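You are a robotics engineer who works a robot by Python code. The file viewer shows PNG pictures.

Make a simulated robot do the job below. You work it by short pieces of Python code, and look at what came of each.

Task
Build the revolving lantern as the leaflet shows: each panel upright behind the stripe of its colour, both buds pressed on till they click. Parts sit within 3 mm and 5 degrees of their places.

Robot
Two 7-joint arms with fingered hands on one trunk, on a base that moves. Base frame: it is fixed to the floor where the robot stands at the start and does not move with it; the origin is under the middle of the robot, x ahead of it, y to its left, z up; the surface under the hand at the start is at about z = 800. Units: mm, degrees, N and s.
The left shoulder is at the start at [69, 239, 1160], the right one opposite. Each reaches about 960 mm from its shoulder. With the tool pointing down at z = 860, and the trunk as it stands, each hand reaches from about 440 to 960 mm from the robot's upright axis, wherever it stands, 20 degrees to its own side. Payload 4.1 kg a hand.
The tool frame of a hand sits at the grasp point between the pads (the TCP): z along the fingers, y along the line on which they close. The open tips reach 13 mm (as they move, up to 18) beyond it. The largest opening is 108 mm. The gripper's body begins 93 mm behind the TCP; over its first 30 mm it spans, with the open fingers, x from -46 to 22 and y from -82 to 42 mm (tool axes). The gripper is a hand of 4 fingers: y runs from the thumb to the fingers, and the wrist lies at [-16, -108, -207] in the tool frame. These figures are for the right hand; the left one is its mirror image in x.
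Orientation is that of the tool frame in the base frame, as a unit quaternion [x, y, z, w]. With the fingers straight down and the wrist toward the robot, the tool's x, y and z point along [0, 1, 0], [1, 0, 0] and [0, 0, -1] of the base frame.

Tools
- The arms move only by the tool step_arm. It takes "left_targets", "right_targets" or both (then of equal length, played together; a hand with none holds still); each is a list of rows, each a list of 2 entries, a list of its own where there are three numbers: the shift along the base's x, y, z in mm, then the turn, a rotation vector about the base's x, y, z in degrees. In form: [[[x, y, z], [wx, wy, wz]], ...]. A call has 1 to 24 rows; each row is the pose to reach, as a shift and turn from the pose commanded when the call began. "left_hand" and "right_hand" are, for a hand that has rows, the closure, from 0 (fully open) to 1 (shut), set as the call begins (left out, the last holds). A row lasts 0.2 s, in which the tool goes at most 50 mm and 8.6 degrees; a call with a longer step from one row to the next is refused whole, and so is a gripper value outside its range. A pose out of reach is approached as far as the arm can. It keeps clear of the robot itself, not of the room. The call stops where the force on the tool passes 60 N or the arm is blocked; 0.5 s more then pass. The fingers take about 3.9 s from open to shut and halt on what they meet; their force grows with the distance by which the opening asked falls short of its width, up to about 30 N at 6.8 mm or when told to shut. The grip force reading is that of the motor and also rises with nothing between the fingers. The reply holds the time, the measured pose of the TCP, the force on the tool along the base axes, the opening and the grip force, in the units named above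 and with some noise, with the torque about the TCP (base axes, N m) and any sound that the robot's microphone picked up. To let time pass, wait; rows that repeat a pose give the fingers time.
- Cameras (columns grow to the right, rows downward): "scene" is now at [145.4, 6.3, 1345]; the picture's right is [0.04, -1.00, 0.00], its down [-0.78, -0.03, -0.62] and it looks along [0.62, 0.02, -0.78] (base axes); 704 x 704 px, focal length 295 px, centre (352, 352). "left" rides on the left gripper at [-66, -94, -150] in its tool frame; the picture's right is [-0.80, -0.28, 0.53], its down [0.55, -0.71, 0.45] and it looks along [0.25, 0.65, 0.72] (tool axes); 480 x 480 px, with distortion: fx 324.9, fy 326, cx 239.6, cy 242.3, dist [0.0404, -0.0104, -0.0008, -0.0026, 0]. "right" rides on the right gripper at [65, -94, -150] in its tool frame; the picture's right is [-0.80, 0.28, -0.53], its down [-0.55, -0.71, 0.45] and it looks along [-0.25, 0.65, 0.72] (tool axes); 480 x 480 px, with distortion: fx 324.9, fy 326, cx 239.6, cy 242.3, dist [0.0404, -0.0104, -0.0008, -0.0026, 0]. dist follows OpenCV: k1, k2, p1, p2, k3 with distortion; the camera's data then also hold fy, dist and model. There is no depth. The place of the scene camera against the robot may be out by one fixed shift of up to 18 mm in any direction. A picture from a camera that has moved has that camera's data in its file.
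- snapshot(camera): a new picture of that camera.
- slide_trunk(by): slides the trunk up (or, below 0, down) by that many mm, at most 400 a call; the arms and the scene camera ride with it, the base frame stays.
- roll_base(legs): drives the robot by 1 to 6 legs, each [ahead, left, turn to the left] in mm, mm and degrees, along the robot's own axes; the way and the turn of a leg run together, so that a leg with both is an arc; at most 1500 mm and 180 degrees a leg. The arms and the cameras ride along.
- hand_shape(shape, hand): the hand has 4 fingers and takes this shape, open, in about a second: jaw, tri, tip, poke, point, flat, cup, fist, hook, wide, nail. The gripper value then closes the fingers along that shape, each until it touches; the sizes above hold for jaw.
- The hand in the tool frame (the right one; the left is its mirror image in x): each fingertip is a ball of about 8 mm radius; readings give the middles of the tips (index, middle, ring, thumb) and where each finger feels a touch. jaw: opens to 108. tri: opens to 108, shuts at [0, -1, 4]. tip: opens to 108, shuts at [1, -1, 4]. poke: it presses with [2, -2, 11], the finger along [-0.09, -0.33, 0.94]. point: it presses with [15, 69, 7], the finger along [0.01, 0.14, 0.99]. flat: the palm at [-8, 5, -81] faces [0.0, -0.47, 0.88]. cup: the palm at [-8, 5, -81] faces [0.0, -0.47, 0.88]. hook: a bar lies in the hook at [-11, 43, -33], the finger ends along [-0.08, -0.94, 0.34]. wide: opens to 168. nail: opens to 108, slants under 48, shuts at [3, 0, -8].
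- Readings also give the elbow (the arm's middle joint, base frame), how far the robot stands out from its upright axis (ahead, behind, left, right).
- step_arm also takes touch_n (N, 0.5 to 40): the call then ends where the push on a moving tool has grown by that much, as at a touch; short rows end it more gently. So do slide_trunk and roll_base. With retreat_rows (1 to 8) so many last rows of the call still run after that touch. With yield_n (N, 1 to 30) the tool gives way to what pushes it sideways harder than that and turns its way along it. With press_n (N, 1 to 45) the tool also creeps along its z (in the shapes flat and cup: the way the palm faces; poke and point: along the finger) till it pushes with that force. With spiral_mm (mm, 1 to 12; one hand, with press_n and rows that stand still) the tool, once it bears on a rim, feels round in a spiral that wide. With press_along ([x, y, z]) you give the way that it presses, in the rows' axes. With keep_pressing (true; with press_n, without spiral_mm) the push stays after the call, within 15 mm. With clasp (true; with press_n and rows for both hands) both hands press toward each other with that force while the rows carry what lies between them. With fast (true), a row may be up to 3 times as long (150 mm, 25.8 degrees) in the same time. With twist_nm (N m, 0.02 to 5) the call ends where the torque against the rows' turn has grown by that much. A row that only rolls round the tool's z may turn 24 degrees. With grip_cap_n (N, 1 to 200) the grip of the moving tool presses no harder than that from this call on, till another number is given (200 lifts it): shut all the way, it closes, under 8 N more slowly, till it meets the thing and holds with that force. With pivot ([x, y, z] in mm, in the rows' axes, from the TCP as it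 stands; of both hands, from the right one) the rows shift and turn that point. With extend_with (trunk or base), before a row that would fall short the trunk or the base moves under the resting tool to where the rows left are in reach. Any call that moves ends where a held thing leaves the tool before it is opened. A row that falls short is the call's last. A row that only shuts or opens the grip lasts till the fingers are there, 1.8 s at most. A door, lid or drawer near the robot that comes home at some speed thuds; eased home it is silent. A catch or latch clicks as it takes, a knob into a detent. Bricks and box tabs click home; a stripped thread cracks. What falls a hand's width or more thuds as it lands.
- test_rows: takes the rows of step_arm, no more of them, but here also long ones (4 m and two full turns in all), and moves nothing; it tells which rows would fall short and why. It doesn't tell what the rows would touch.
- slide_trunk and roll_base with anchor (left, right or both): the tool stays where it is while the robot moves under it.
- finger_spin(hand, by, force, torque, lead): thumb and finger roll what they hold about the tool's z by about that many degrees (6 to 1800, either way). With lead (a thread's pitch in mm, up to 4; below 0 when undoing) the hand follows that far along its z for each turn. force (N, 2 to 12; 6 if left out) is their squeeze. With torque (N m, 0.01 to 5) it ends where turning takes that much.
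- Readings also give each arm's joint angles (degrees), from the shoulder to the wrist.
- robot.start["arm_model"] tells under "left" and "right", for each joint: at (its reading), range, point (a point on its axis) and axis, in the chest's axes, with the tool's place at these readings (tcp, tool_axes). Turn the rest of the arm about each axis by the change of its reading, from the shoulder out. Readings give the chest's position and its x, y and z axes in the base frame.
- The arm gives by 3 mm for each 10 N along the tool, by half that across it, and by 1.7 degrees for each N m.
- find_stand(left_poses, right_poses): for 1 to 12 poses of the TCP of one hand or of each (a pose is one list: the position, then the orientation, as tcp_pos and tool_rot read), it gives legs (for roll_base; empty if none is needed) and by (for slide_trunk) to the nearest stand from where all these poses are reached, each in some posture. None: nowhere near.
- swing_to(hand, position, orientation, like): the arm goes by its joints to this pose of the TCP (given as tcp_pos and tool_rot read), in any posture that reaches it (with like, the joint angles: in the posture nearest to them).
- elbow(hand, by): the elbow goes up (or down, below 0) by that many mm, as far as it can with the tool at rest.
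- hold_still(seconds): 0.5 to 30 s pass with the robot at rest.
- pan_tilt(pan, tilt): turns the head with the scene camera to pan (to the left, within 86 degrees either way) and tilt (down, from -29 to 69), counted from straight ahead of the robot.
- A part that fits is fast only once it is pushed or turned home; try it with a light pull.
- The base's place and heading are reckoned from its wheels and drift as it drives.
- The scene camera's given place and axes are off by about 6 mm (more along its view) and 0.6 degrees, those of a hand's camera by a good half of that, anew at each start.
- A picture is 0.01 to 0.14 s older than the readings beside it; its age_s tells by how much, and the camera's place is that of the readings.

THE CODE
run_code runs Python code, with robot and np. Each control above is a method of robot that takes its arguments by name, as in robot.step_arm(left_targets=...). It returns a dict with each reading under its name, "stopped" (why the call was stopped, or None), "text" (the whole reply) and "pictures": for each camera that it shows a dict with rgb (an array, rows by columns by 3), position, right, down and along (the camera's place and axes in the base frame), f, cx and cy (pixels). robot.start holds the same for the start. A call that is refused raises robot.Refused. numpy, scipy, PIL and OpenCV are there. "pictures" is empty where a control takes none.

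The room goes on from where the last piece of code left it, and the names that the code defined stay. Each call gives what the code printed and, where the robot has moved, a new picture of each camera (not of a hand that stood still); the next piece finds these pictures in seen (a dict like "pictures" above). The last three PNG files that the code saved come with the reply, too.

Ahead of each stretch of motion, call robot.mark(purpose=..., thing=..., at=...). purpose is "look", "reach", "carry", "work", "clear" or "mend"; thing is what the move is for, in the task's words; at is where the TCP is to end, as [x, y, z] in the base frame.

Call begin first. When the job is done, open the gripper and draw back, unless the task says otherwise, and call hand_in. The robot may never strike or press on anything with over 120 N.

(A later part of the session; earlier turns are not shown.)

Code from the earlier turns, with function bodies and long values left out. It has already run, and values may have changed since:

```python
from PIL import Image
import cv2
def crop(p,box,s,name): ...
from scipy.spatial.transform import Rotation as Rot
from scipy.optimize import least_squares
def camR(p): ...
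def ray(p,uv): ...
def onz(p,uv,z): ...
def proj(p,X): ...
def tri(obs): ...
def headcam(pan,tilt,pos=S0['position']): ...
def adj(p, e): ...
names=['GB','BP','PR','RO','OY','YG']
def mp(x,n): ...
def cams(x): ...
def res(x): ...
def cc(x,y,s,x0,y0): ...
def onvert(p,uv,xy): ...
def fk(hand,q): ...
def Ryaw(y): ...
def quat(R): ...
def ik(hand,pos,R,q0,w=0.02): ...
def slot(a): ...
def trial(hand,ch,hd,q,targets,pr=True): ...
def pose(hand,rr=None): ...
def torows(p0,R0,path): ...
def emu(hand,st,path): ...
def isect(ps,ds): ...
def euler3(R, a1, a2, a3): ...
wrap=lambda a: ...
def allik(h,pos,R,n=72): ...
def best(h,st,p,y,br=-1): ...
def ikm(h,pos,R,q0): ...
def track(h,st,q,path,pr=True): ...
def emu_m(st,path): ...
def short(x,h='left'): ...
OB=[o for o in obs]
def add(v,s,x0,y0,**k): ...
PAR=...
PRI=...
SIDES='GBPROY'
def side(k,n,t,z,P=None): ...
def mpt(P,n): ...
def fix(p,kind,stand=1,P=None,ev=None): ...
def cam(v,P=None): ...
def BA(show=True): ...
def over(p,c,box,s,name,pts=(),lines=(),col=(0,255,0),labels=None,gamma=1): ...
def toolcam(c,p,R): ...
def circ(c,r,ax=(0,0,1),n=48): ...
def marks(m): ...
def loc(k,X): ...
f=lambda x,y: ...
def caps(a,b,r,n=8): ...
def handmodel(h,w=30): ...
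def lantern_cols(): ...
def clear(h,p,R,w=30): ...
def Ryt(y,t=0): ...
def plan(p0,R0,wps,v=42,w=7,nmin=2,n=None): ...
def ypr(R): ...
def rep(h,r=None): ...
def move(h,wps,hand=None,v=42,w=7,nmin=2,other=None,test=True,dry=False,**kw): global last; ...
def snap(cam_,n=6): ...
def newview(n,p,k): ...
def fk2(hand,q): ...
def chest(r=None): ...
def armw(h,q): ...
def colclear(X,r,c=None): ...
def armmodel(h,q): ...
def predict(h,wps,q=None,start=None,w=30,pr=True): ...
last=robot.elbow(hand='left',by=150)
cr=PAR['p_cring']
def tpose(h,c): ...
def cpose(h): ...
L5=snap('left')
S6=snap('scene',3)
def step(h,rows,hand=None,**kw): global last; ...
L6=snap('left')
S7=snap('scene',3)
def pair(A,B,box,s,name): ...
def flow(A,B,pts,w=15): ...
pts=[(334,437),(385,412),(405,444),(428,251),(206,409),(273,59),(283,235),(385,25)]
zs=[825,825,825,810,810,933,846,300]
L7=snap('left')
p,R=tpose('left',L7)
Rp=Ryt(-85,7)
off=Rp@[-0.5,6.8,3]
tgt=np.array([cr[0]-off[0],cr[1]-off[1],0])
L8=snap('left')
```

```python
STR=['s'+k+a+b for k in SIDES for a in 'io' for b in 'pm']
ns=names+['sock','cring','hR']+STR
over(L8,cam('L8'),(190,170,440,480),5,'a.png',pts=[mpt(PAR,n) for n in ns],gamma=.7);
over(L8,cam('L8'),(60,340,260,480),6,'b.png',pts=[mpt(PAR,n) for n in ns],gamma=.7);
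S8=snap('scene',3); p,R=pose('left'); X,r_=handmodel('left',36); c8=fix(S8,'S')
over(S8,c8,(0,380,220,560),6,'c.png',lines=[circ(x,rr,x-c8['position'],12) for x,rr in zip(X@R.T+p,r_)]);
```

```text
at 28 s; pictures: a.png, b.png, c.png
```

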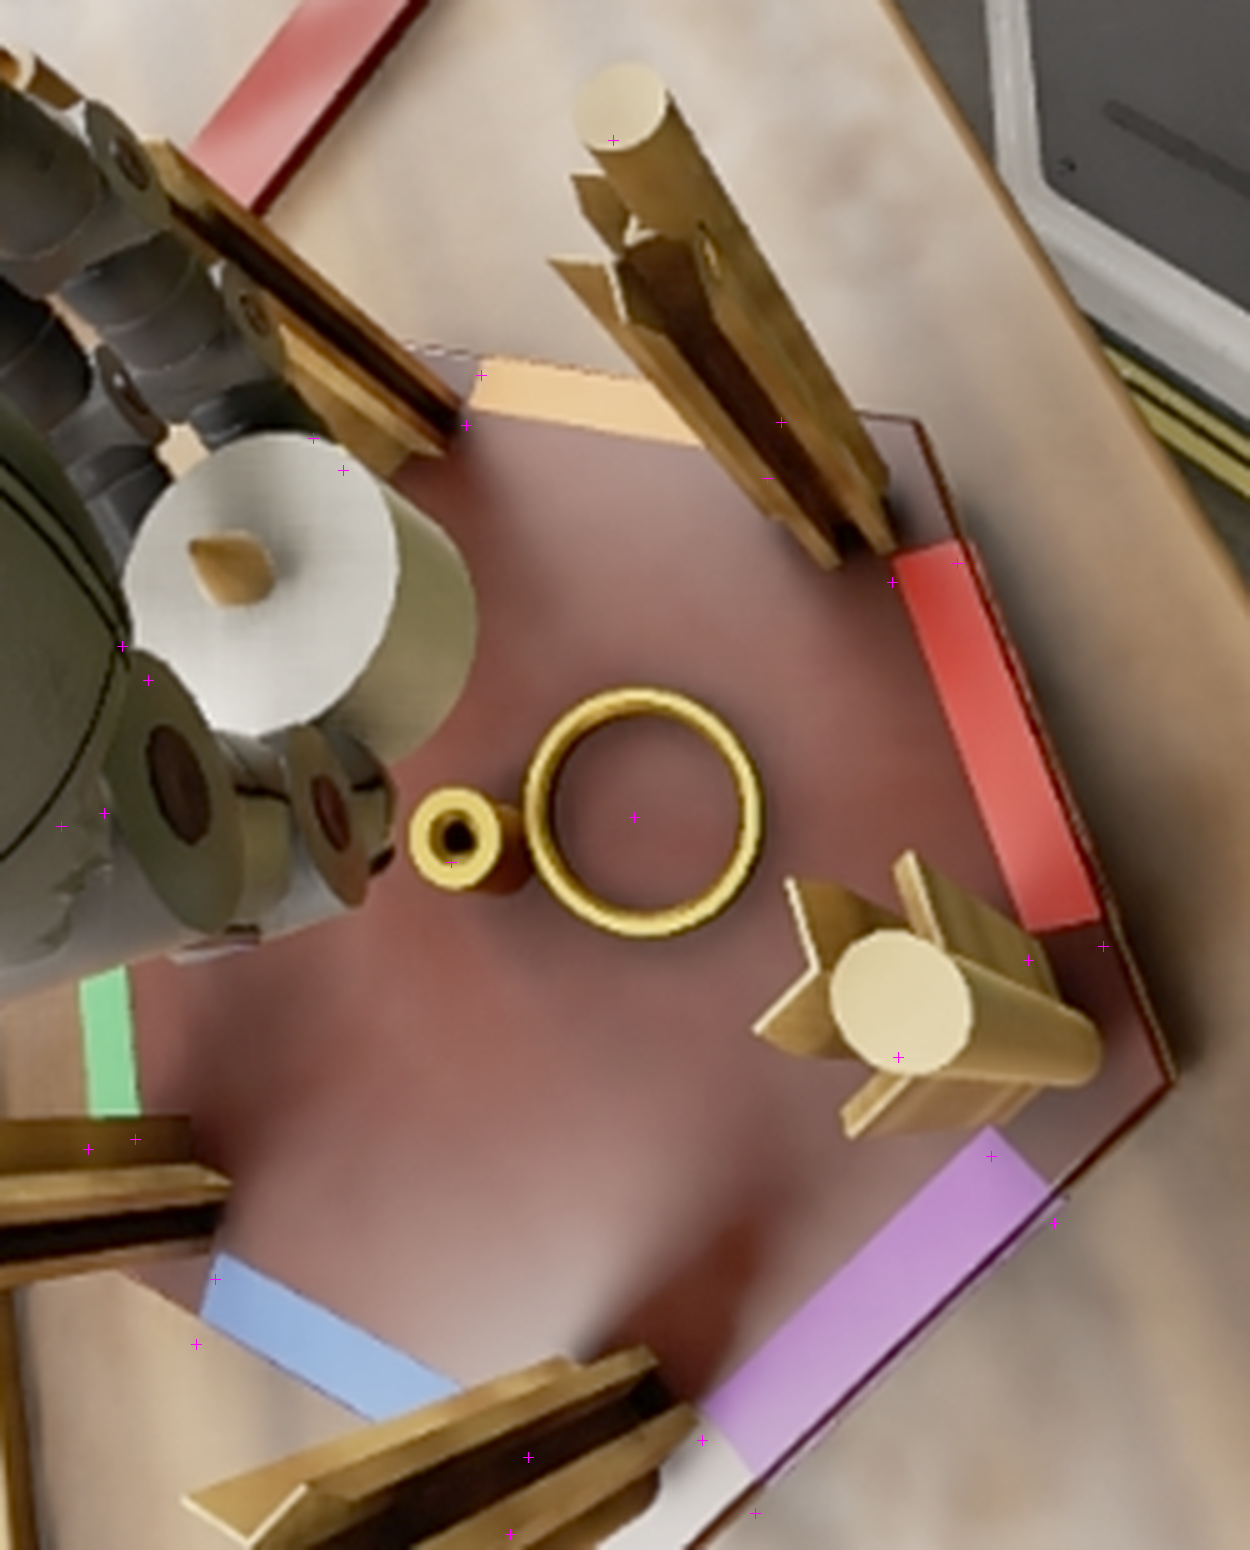

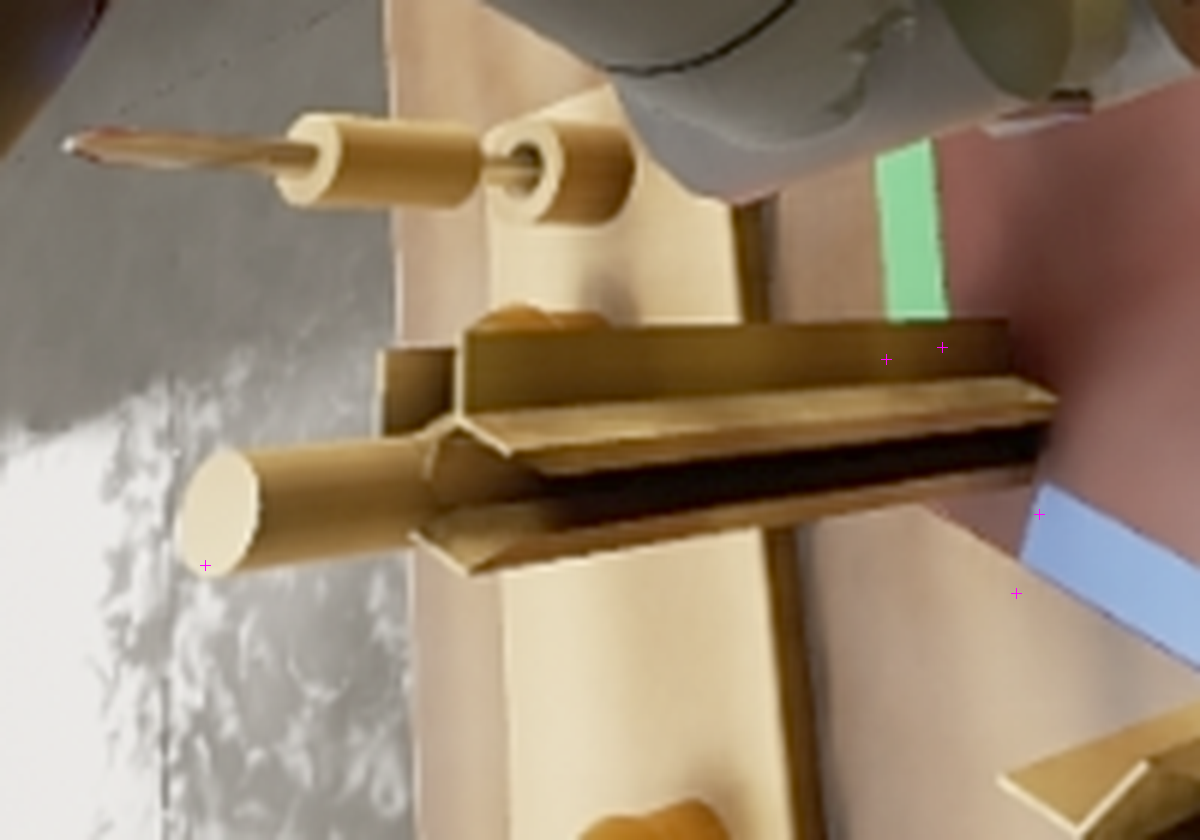

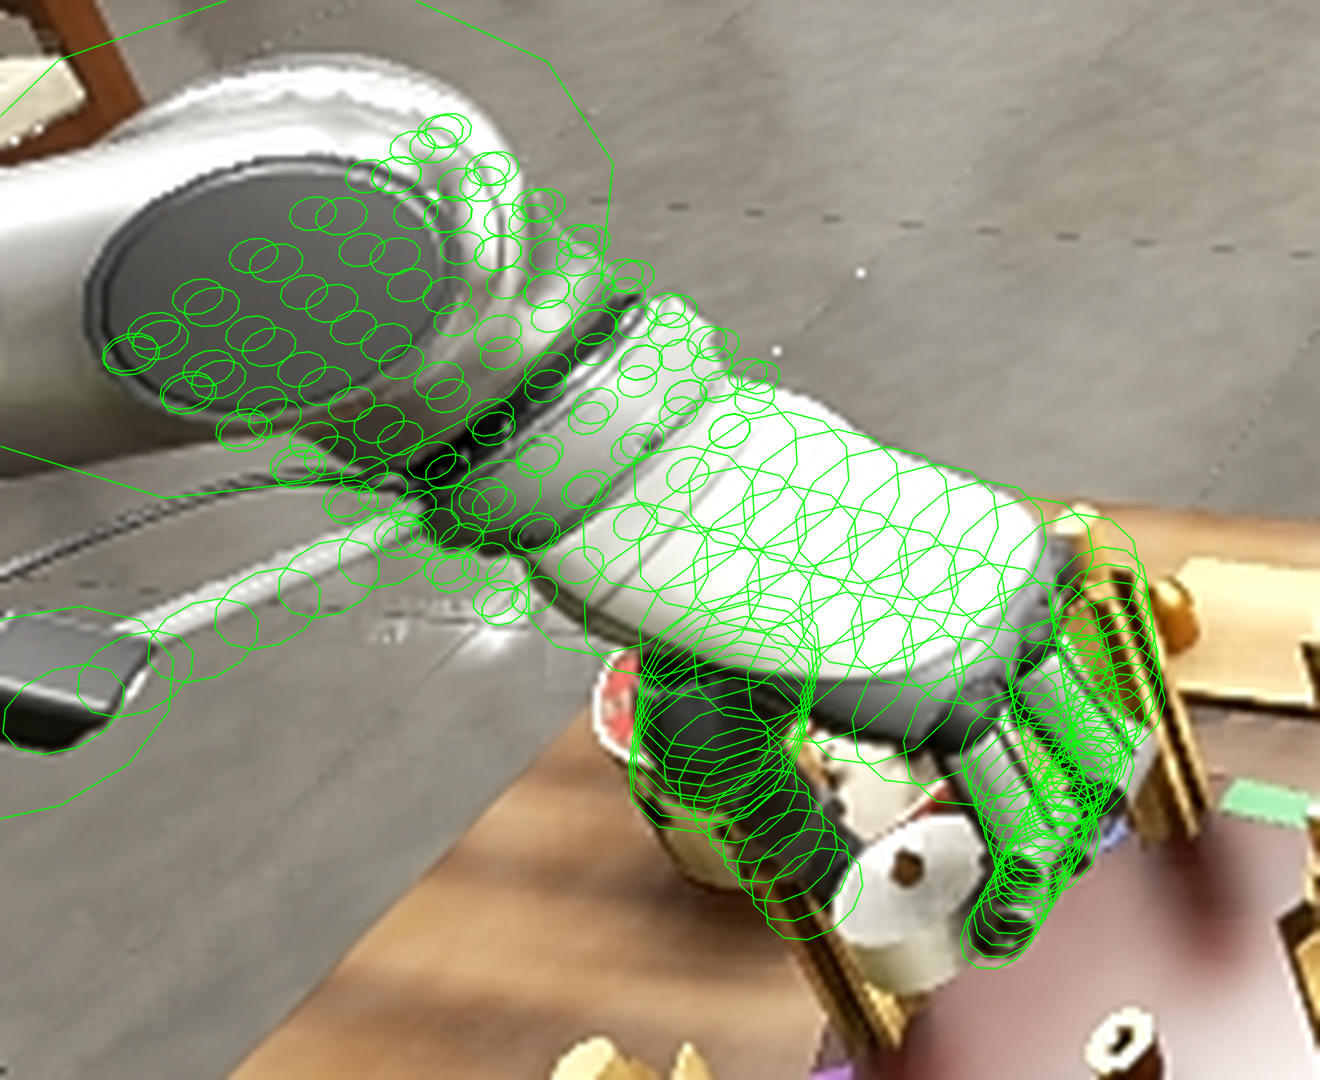

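```python
add('L8',5,190,170,RO=(621,106),PR=(901,1001),sock=(455,838),sOop=(483,357),sOip=(468,407),sRip=(894,556),sRop=(960,539),sRim=(1030,931),sRom=(1102,918),sPip=(991,1126),sPop=(1054,1189),sPim=(701,1407),sPom=(755,1479),sBim=(222,1252),sBom=(200,1315))
add('L8',6,60,340,GB=(221,512))
OB[:]=[o for o in OB if o[1]!='cring']; PAR.pop('p_cring',None)
OB.append(('L8','hR',(200.5,122.5)))
VP=np.array([.8,.8,.8,.13,.13,.13])
for k in PRI:
    if k[:2]=='v_': PRI[k]=VP
BA(['c','geo','st','eL','eR','ring','p_candle','p_tFL','p_tFR','p_sleeve','p_needle','p_holder','p_budR','p_knob'])
from scipy.ndimage import map_coordinates, gaussian_filter
def edgefit(pic,fn,x0,rng=(4,2.5,1.5),prior=None,thr=2.0,pr=True):
    # fn(x)-> list of 2D polylines (pixel coords); fits them to colour edges
    im=np.stack([gaussian_filter(255*(pic['rgb'][...,i]/255.)**.8,.5) for i in range(3)],-1); x=np.array(x0,float)
    for rg in rng:
        Ls=fn(x); U=np.concatenate(Ls); T=np.concatenate([np.gradient(L,axis=0) for L in Ls]); N=np.c_[-T[:,1],T[:,0]]; N/=np.linalg.norm(N,axis=1)[:,None]
        d=np.arange(-rg-.5,rg+.51,.1); Q=U[:,None]+d[None,:,None]*N[:,None]-.5
        Sm=np.stack([map_coordinates(im[...,i],[Q[...,1],Q[...,0]],order=3,mode='nearest') for i in range(3)],-1)
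        g=np.linalg.norm(Sm[:,10:]-Sm[:,:-10],axis=2); dd=d[5:-5]; j=g.argmax(1); gm=g.max(1)
        ok=(j>0)&(j<len(dd)-1)&(gm>thr)&(U.min(1)>2)&(U.max(1)<pic['rgb'].shape[0]-2); E=U+dd[j][:,None]*N; w=np.minimum(gm/12,1)*ok
        f=lambda x:np.r_[((np.concatenate(fn(x))-E)*N).sum(1)*w/.4,prior(x) if prior else []]
        s=least_squares(f,x,loss='soft_l1',x_scale='jac'); x=s.x
    e=((np.concatenate(fn(x))-E)*N).sum(1)[ok]
    if pr: print('fit',x,'+-',np.sqrt(np.diag(np.linalg.pinv(s.jac.T@s.jac))),'n',ok.sum(),'/',len(ok),'med %.2f rms %.2f'%(np.median(abs(e)),e.std()))
    return x
def draw2(pic,Ls,box,s,name,gamma=.75,pts=()):
    a=(255*(pic['rgb']/255.)**gamma).astype(np.uint8); im=Image.fromarray(a).crop(box); im=np.array(im.resize((int(im.width*s),int(im.height*s)),Image.LANCZOS))
    for L in Ls: cv2.polylines(im,[np.round(((L-box[:2])*s-.5)*16).astype(np.int32)],False,(0,255,0),1,cv2.LINE_AA,4)
    for u in pts:
        u=(np.array(u)-box[:2])*s; cv2.drawMarker(im,(int(u[0]),int(u[1])),(255,0,255),cv2.MARKER_CROSS,10,1)
    Image.fromarray(im).save(name)
def arc(c,r,a0,a1,R=np.eye(3),n=24):
    a=np.radians(np.linspace(a0,a1,n)); return np.array(c)+r*np.c_[np.cos(a),np.sin(a),0*a]@R.T
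c8=cam('L8'); zp=PAR['st'][3]
c0_=onz(c8,cc(644,812,5,190,170),zp+4)
fn=lambda x:[proj(c8,arc([x[0],x[1],zp+4],x[2],0,360,n=60))]
x=edgefit(L8,fn,[*c0_[:2],23]); print(loc('R',[x[0],x[1],0])); cr=np.array([x[0],x[1],zp]); Ls=fn(x)+[proj(c8,arc(cr,19.5,0,360))]
p,R=tpose('left',L8); p=(p+pose('left')[0])/2; cc_=p+R@[-1,6.5,3]
def fnc(x,c=c8):
    Rr=Rot.from_rotvec(np.radians([x[3],x[4],0])).as_matrix(); top=x[:3]
    return [proj(c,arc(top,x[5],125,340,Rr,40)),proj(c,arc(top,x[5],50,80,Rr,5)),proj(c,arc(top-Rr@[0,0,x[6]],x[5],115,225,Rr))]
x=edgefit(L8,fnc,[*onz(c8,cc(262,587,5,190,170),cc_[2]+8),0,0,18,24],prior=lambda x:[(x[5]-18)/.05,(x[6]-24)/.5]); print(cc_,p); xc=x
draw2(L8,Ls+fnc(x),(200,240,360,370),7,'a.png')
```

```text
S0 rms 0.31 [-0.57 -0.15  0.1   0.01  0.02  0.01] []
S1 rms 0.25 [ 0.14  0.09  0.25  0.03 -0.01 -0.01] []
L0 rms 0.44 [ 0.46  0.92  0.26  0.05 -0.05  0.02] [('OY', [0.9, 0.7]), ('YG', [-1.0, -0.0])]
L1 rms 0.36 [ 0.25 -0.62 -0.3  -0.03  0.01  0.02] [('OY', [1.1, -1.0])]
S3 rms 0.29 [ 0.65 -0.03 -0.21 -0.1   0.03 -0.06] []
R2 rms 0.28 [-0.23  0.18 -0.24  0.03  0.03 -0.02] []
L2 rms 0.14 [-0.16  0.29  0.4  -0.    0.03  0.02] []
L3 rms 0.34 [-0.35 -0.43 -0.24  0.02 -0.03 -0.02] [('BP', [-0.3, -1.2])]
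L4 rms 0.31 [ 0.34 -0.23 -0.23 -0.02 -0.01  0.  ] [('budR', [-0.9, 0.8])]
L5 rms 0.25 [-0.37  0.07  0.13 -0.04  0.03  0.06] []
L8 rms 0.25 [-0.18  0.31 -0.22  0.    0.04 -0.07] []
c [553.61 584.03  -9.4 ] +- [0.78 0.78 0.12]
geo [103.17 978.41 848.46 997.42] +- [0.28 2.5  2.62 2.5 ]
st [ 90.4  102.35  34.04 827.37] +- [0.23 0.26 0.11 2.6 ]
ring [577.89 289.76  -3.52 808.1 ] +- [1.19 1.29 0.19 2.71]
eL [-0.07  2.49 -4.49 -0.11  0.09  0.12] +- [1.29 1.17 2.04 0.09 0.08 0.1 ]
eR [-2.45  1.9  -6.02  0.12  0.1  -0.07] +- [1.71 1.49 2.17 0.15 0.14 0.15]
p_sleeve [734.09 546.47 887.88] +- [1.06 0.96 2.62]
p_candle [742.   622.81 836.61] +- [1.13 0.96 2.79]
p_tFR [701.74 532.55 811.49] +- [1.01 0.99 2.83]
p_knob [678.17 781.22 899.57] +- [1.22 1.04 2.66]
p_tFL [718.74 686.07 811.51] +- [1.02 0.95 2.69]
p_budR [744.19 579.34 850.3 ] +- [1.82 0.97 3.67]
p_holder [733.34 546.77 835.6 ] +- [1.14 0.99 2.83]
p_needle [734.85 546.36 934.21] +- [1.04 0.95 2.55]
fit [522.6  589.01  22.71] +- [0.07 0.07 0.05] n 60 / 60 med 0.07 rms 0.09
[31.41  0.15  0.  ]
fit [517.69 586.29 989.5    1.08  -1.42  18.    24.15] +- [0.3  0.41 0.82 0.54 0.28 0.05 0.44] n 68 / 69 med 0.17 rms 0.31
[520.96 586.64 980.54] [521.45 592.78 984.32]
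at 28 s; pictures: a.png
```

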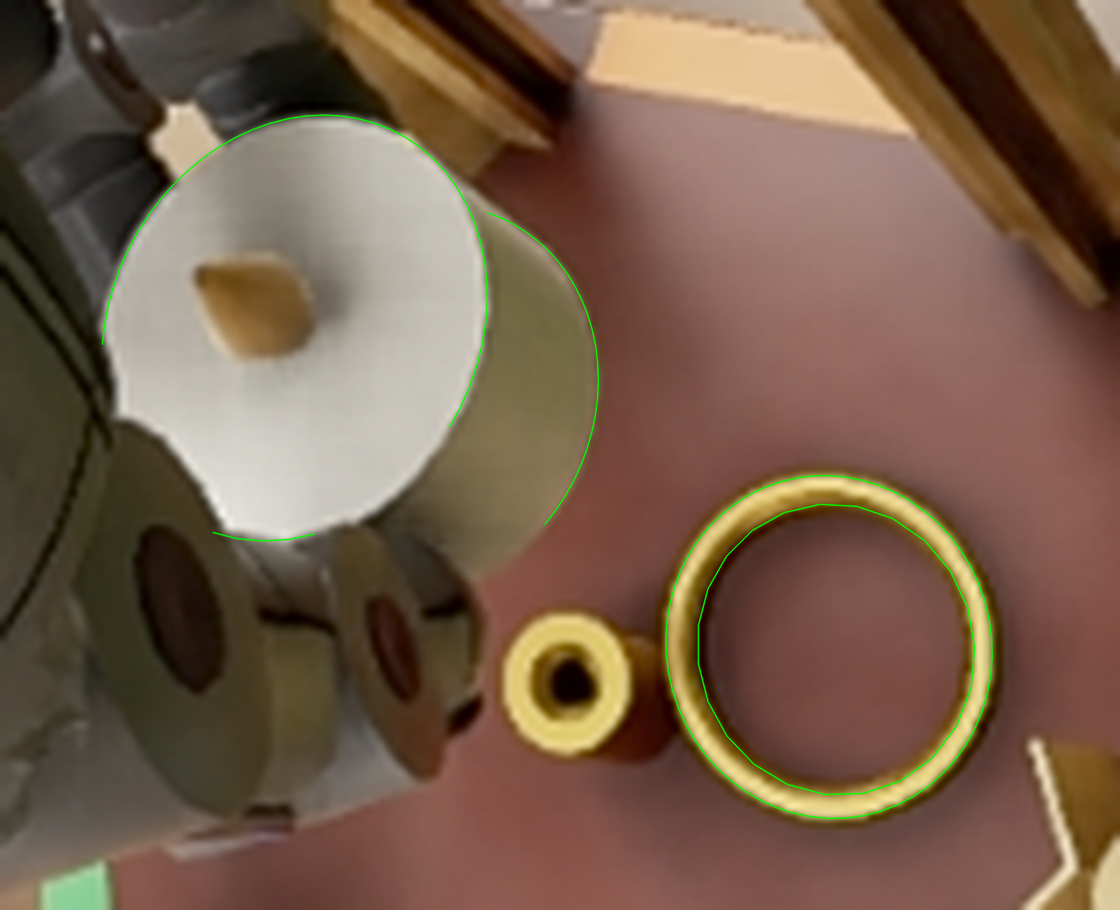

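```python
print([(y,round(clear('left',np.array([526,595,846]),Ryt(y,7),40))) for y in range(-97,-72,3)])
def rel(h,d,rv=(0,0,0),via=(),v=42,w=7,nmin=2,**kw):
    I=np.eye(3); wp=[(np.array(a,float),Rot.from_rotvec(np.radians(b)).as_matrix()) for a,b in list(via)+[(d,rv)]]
    rows=plan(np.zeros(3),I,wp,v,w,nmin); return step(h,[a+b for a,b in rows],**kw)
rel('left',[4.3,2.3,-70],via=[([4,2.1,-35],[0,0,0])])
rel('left',[0,0,-52],v=10,touch_n=3)
L9=snap('left'); newview('L9',L9,'L')
ns=names+['sock']+STR
over(L9,cam('L9'),(190,100,480,480),4,'a.png',pts=[mpt(PAR,n) for n in ns if n not in('BP','PR')],gamma=.7);
```

```text
[(-97, 8), (-94, 9), (-91, 11), (-88, 12), (-85, 13), (-82, 12), (-79, 11), (-76, 10), (-73, 9)]
left t 29.7 stop None [527.9 595.3 913.7] ypr [-85.18   7.12  -0.04] F [0.3, 0.0, 0.0] T [-0.01, 0.0, 0.0] w 29.7 gf 8.9 q [ 74.  58. -84. 107. 109. -53. -52.] tips [[-9.8, 28.6, 4.7], [10.5, 24.3, 3.3], [27.5, -5.8, -71.4], [0.5, -18.1, 3.1]]
   > left_touch: [[-7.8, 22.9, 4.7], [6.3, 18.6, 3.8], -, [-2.0, -12.2, 3.3]]
   > left joints allow a turn about the tool's z of: [150.0, -180.0]
left t 32.5 stop None [527.3 595.9 861.4] ypr [-85.18   7.12  -0.04] F [-0.2, -0.2, -0.5] T [0.01, -0.02, 0.01] w 29.8 gf 9.2 q [ 70.  55. -85. 103. 106. -51. -54.] tips [[-9.8, 28.6, 4.7], [9.0, 25.6, 2.5], [27.5, -5.8, -71.4], [0.5, -18.1, 3.1]]
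   > left_touch: [[-7.8, 22.9, 5.5], [6.3, 18.9, 3.5], -, [-1.2, -12.3, 2.9]]
   > left joints allow a turn about the tool's z of: [150.0, -180.0]
at 32 s; pictures: scene, left, a.png
```

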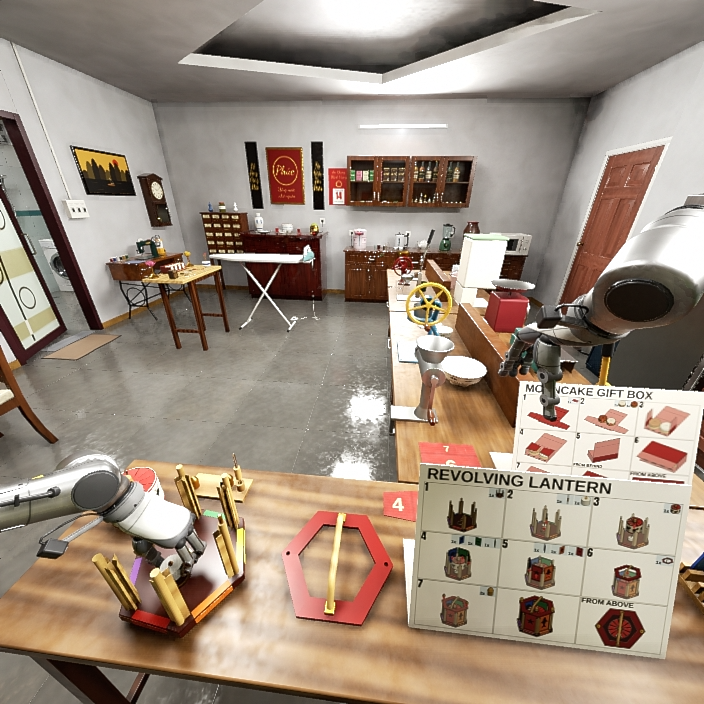

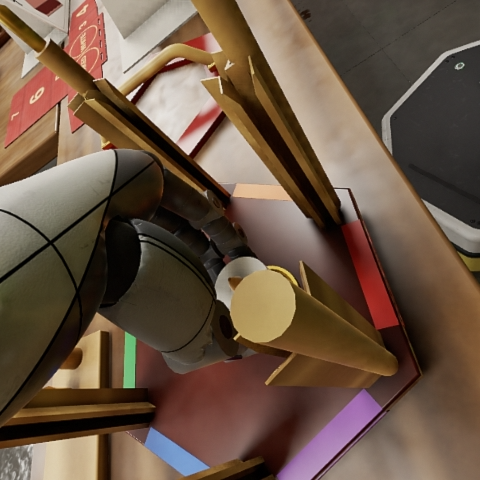

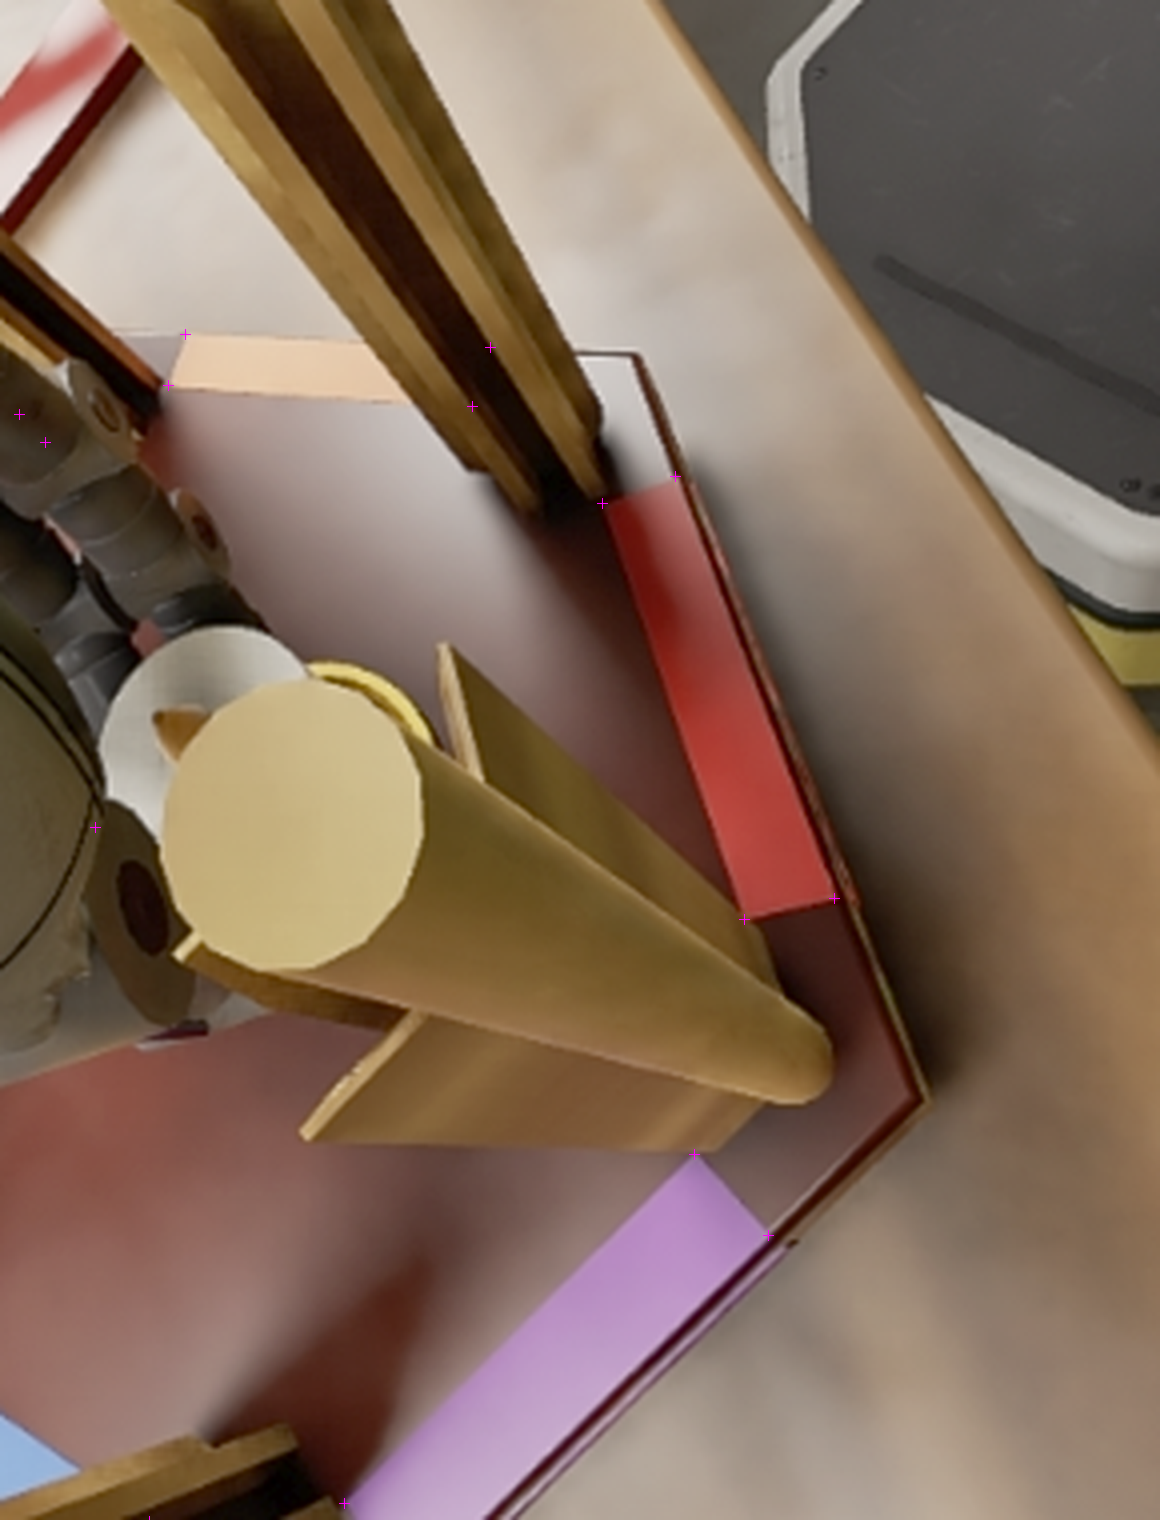

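```python
add('L9',4,190,100,PR=(293,826),sOop=(187,335),sOip=(171,386),sRip=(603,505),sRop=(675,479),sRim=(745,919),sRom=(835,898),sPip=(696,1154),sPop=(770,1234),sPim=(346,1501))
BA(['c','geo','st','eL'])
def xfer(X,ca,cb): return (np.array(X)-ca['position'])@camR(ca).T@camR(cb)+cb['position']
c9=cam('L9'); bot=xc[:3]-Rot.from_rotvec(np.radians([xc[3],xc[4],0])).apply([0,0,xc[6]])
cr=side('R',31.4,0,PAR['st'][3]); b9=xfer(bot,c8,c9); print('bottom',b9,'ring',cr)
draw2(L9,fnc(xc)+[proj(c9,arc(cr+[0,0,4],22.7,0,360)),proj(c9,circ(mpt(PAR,'PR'),6))],(200,230,360,370),6,'a.png')
```

```text
S0 rms 0.31 [-0.55 -0.13  0.14  0.01  0.02  0.01] []
S1 rms 0.25 [ 0.15  0.09  0.26  0.03 -0.   -0.01] [('OY', [0.2, 0.9])]
L0 rms 0.44 [ 0.48  0.94  0.26  0.05 -0.07  0.02] [('OY', [1.0, 0.7]), ('YG', [-1.0, -0.0])]
L1 rms 0.37 [ 0.26 -0.58 -0.26 -0.02 -0.02  0.04] [('OY', [1.2, -1.0])]
S3 rms 0.29 [ 0.63 -0.05 -0.25 -0.1   0.02 -0.06] []
R2 rms 0.28 [-0.22  0.18 -0.24  0.03  0.03 -0.02] []
L2 rms 0.15 [-0.17  0.41  0.45 -0.01  0.02  0.03] []
L3 rms 0.34 [-0.3  -0.33 -0.17  0.03 -0.04 -0.03] [('BP', [-0.2, -1.1])]
L4 rms 0.32 [ 0.4  -0.28 -0.09 -0.01 -0.01  0.  ] [('budR', [-0.9, 0.8])]
L5 rms 0.25 [-0.2   0.06  0.36 -0.03  0.03  0.06] []
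L8 rms 0.25 [ 0.21  0.39 -0.22  0.01 -0.01 -0.06] []
L9 rms 0.15 [-0.73 -0.27 -0.53 -0.04  0.14 -0.02] []
c [553.67 584.02  -9.4 ] +- [0.66 0.68 0.12]
geo [103.33 978.   847.93 997.09] +- [0.26 2.47 2.58 2.47]
st [ 90.48 102.42  34.05 827.  ] +- [0.22 0.25 0.1  2.56]
eL [-0.22  2.52 -4.41 -0.11  0.12  0.11] +- [1.26 1.11 1.99 0.08 0.08 0.1 ]
bottom [523.16 589.97 843.9 ] ring [522.69 589.15 827.  ]
at 32 s; pictures: a.png
```

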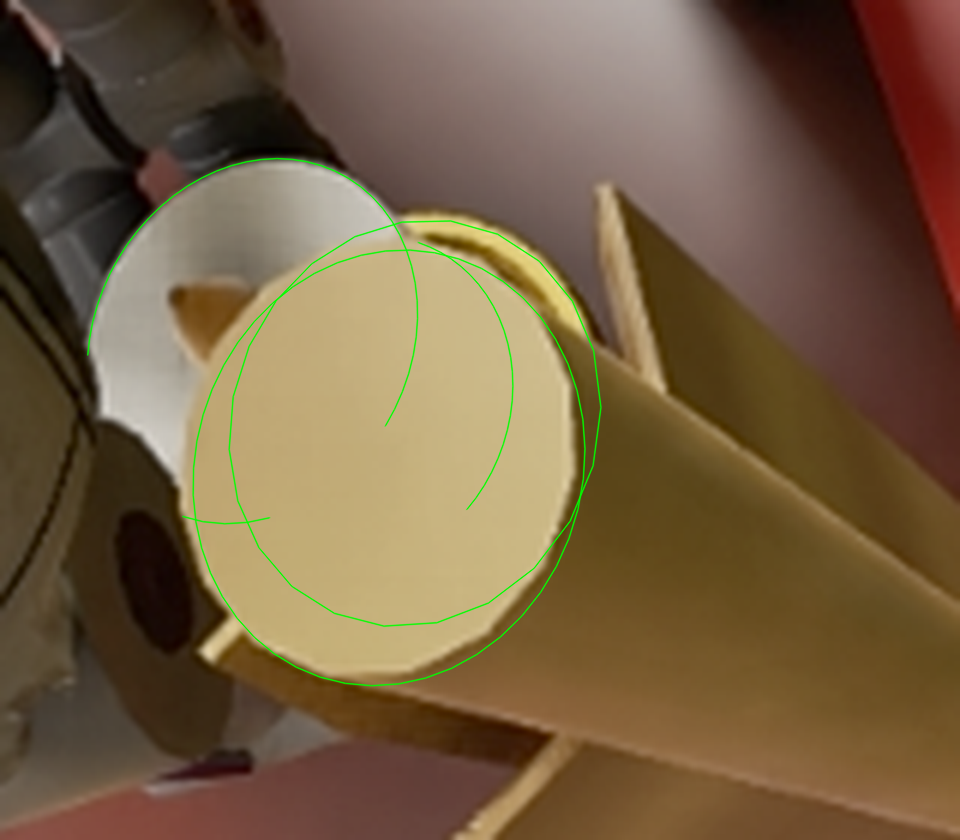

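```python
step('left',[[-.5,-1,-3],[-.5,-1,-6]]+[[-.5,-1,-z] for z in np.arange(8,19.1,1.25)],touch_n=2.5)
L10=snap('left'); S9=snap('scene',3)
crop(S9,(90,500,260,650),7,'a.png'); crop(L10,(170,200,400,400),5,'b.png')
print(xfer(bot,c8,fix(L10,'L')))
```

```text
left t 35.1 stop stopped in row 10 (left hand): the force on the tool changed by as much as was asked; the commanded pose now lies on the row's line, as far along as the tool got [527.1 594.1 847.5] ypr [-85.18   7.    -0.05] F [-0.6, 0.0, 0.5] T [-0.02, 0.02, 0.04] w 30.0 gf 9.2 q [ 69.  54. -85. 102. 105. -50. -55.] tips [[-9.8, 28.6, 4.7], [9.8, 25.5, 2.7], [27.5, -5.8, -71.4], [0.5, -18.1, 3.1]]
   > left_touch: [[-9.1, 24.5, 6.3], [5.9, 19.7, 3.6], -, [-0.3, -12.1, 2.6]]
   > left joints allow a turn about the tool's z of: [160.0, -180.0]
   > stopped in row 10 (left hand): the force on the tool changed by as much as was asked; the commanded pose now lies on the row's line, as far along as the tool got
[523.31 589.62 828.46]
at 35 s; pictures: scene, left, a.png, b.png
```

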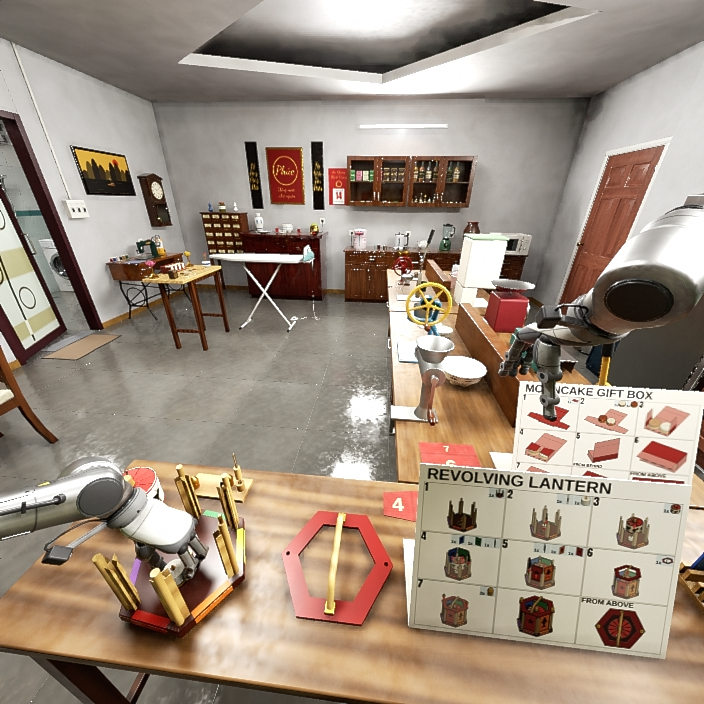

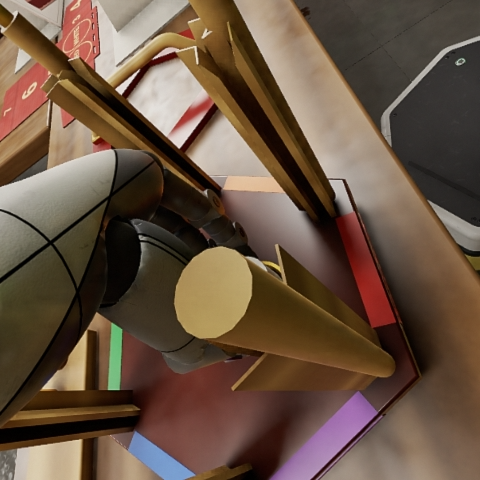

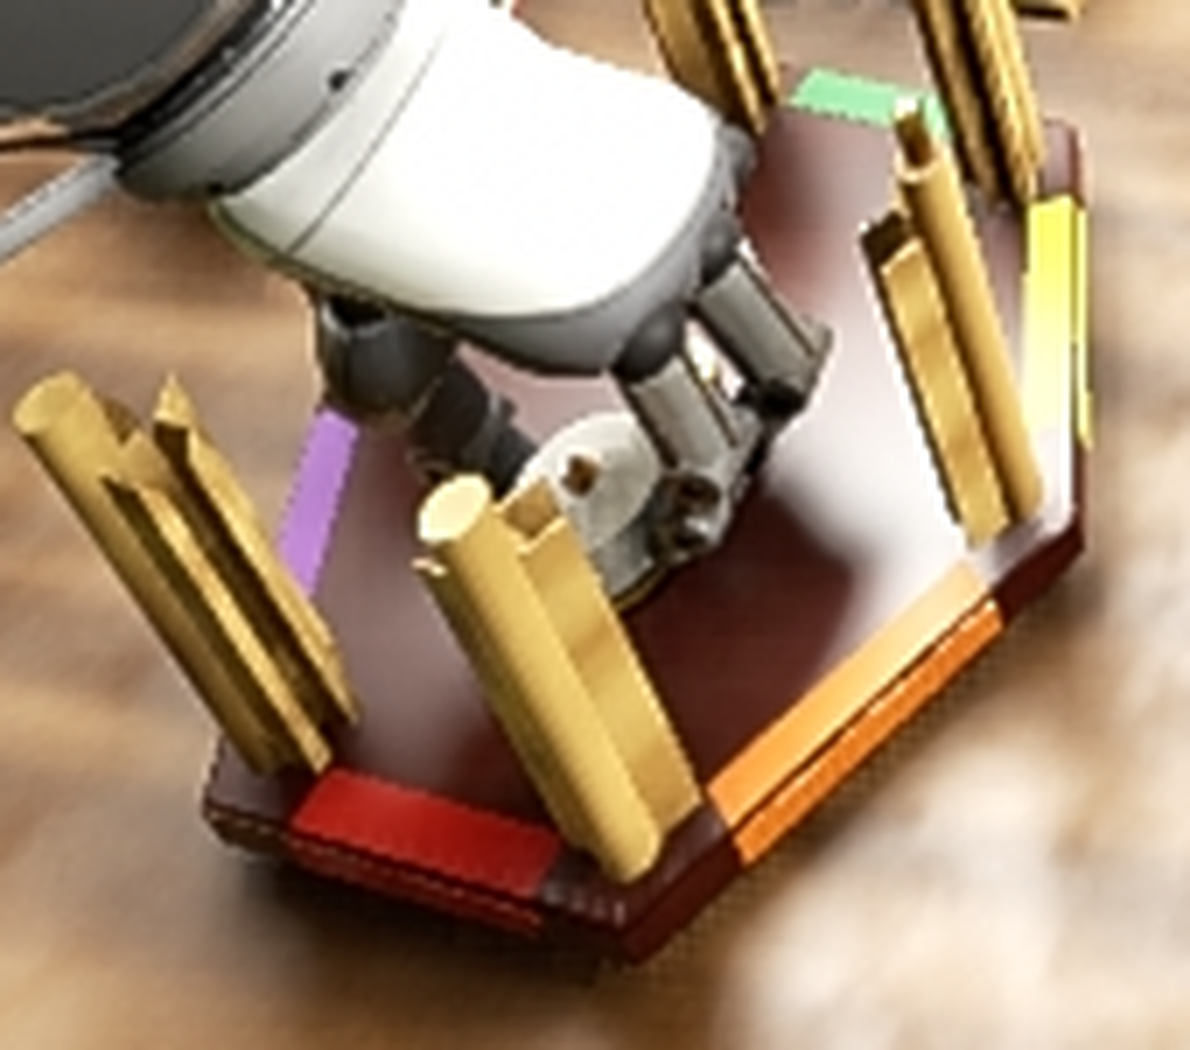

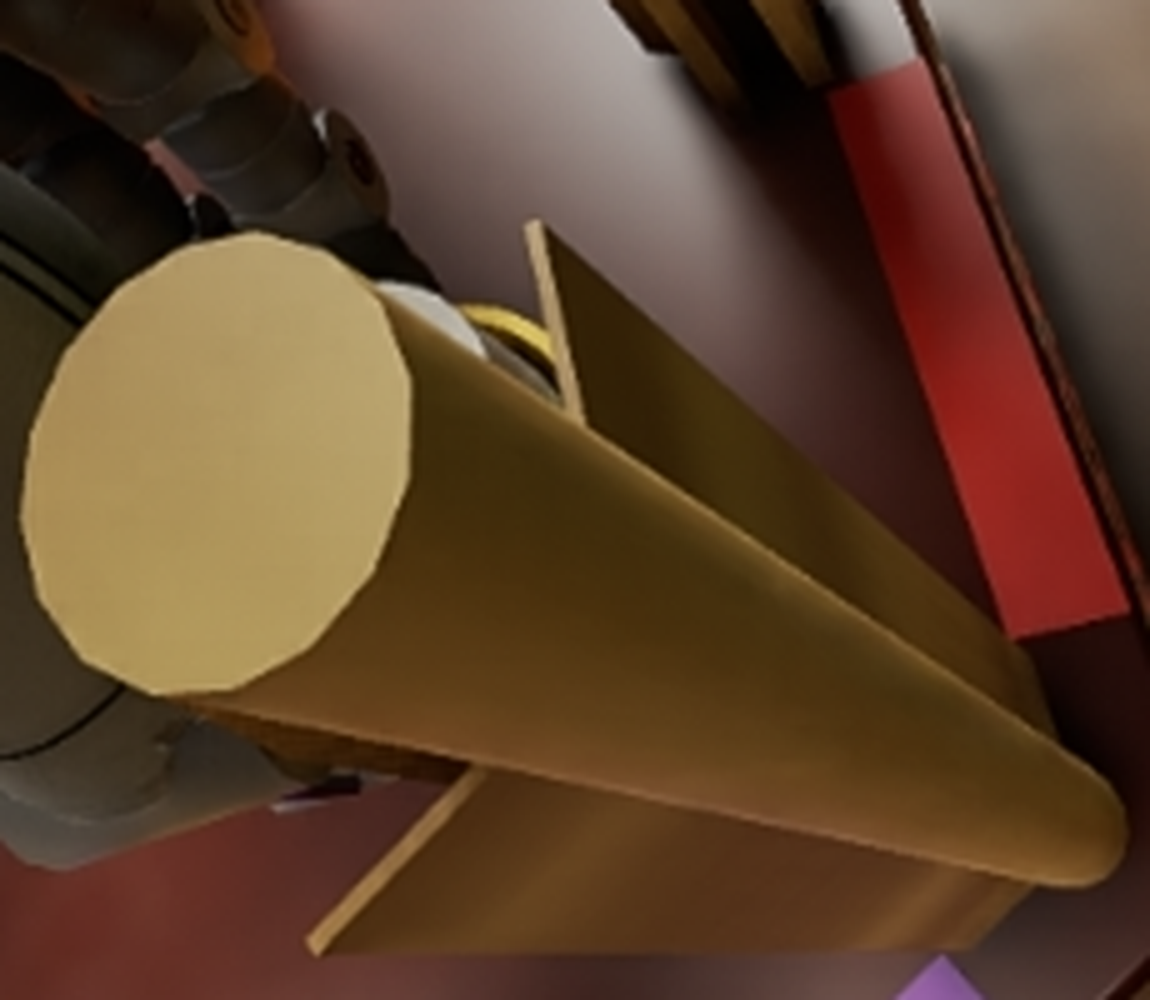

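```python
robot.mark(purpose="clear",thing="candle",at=[535,594,1015])
step('left',[[0,0,0]],hand=0.52)
rel('left',[8,0,168],via=[([0,0,40],[0,0,0]),([2,0,120],[0,0,0])])
L11=snap('left'); c=fix(L11,'L')
over(L11,c,(240,260,420,440),6,'a.png',pts=[mpt(PAR,n) for n in ns],lines=[circ(cr+[0,0,24],18)],gamma=.8);
```

```text
left t 36.8 stop None [527.1 594.2 847.5] ypr [-85.18   7.12  -0.04] F [0.1, 0.5, 0.3] T [-0.01, 0.02, 0.03] w 51.6 gf 0.0 q [ 69.  54. -85. 102. 105. -50. -55.] tips [[-8.9, 33.7, 4.9], [10.1, 33.1, 3.6], [27.0, -8.4, -60.3], [3.2, -33.5, 2.6]]
   > left_mean force: [0.01, 0.09, 0.06]
   > right_mean force: [0.22, 0.15, -0.07]
   > left joints allow a turn about the tool's z of: [160.0, -180.0]
left t 38.3 stop None [ 533.   595.8 1015.3] ypr [-85.18   7.    -0.05] F [0.7, 0.5, 0.5] T [0.01, -0.03, -0.01] w 51.6 gf 0.0 q [ 81.  62. -77. 108. 116. -62. -50.] tips [[-8.9, 33.7, 4.9], [8.6, 35.4, 4.2], [27.0, -8.4, -60.3], [3.2, -33.5, 2.6]]
   > left joints allow a turn about the tool's z of: [150.0, -180.0]
at 38 s; pictures: scene, left, a.png
```

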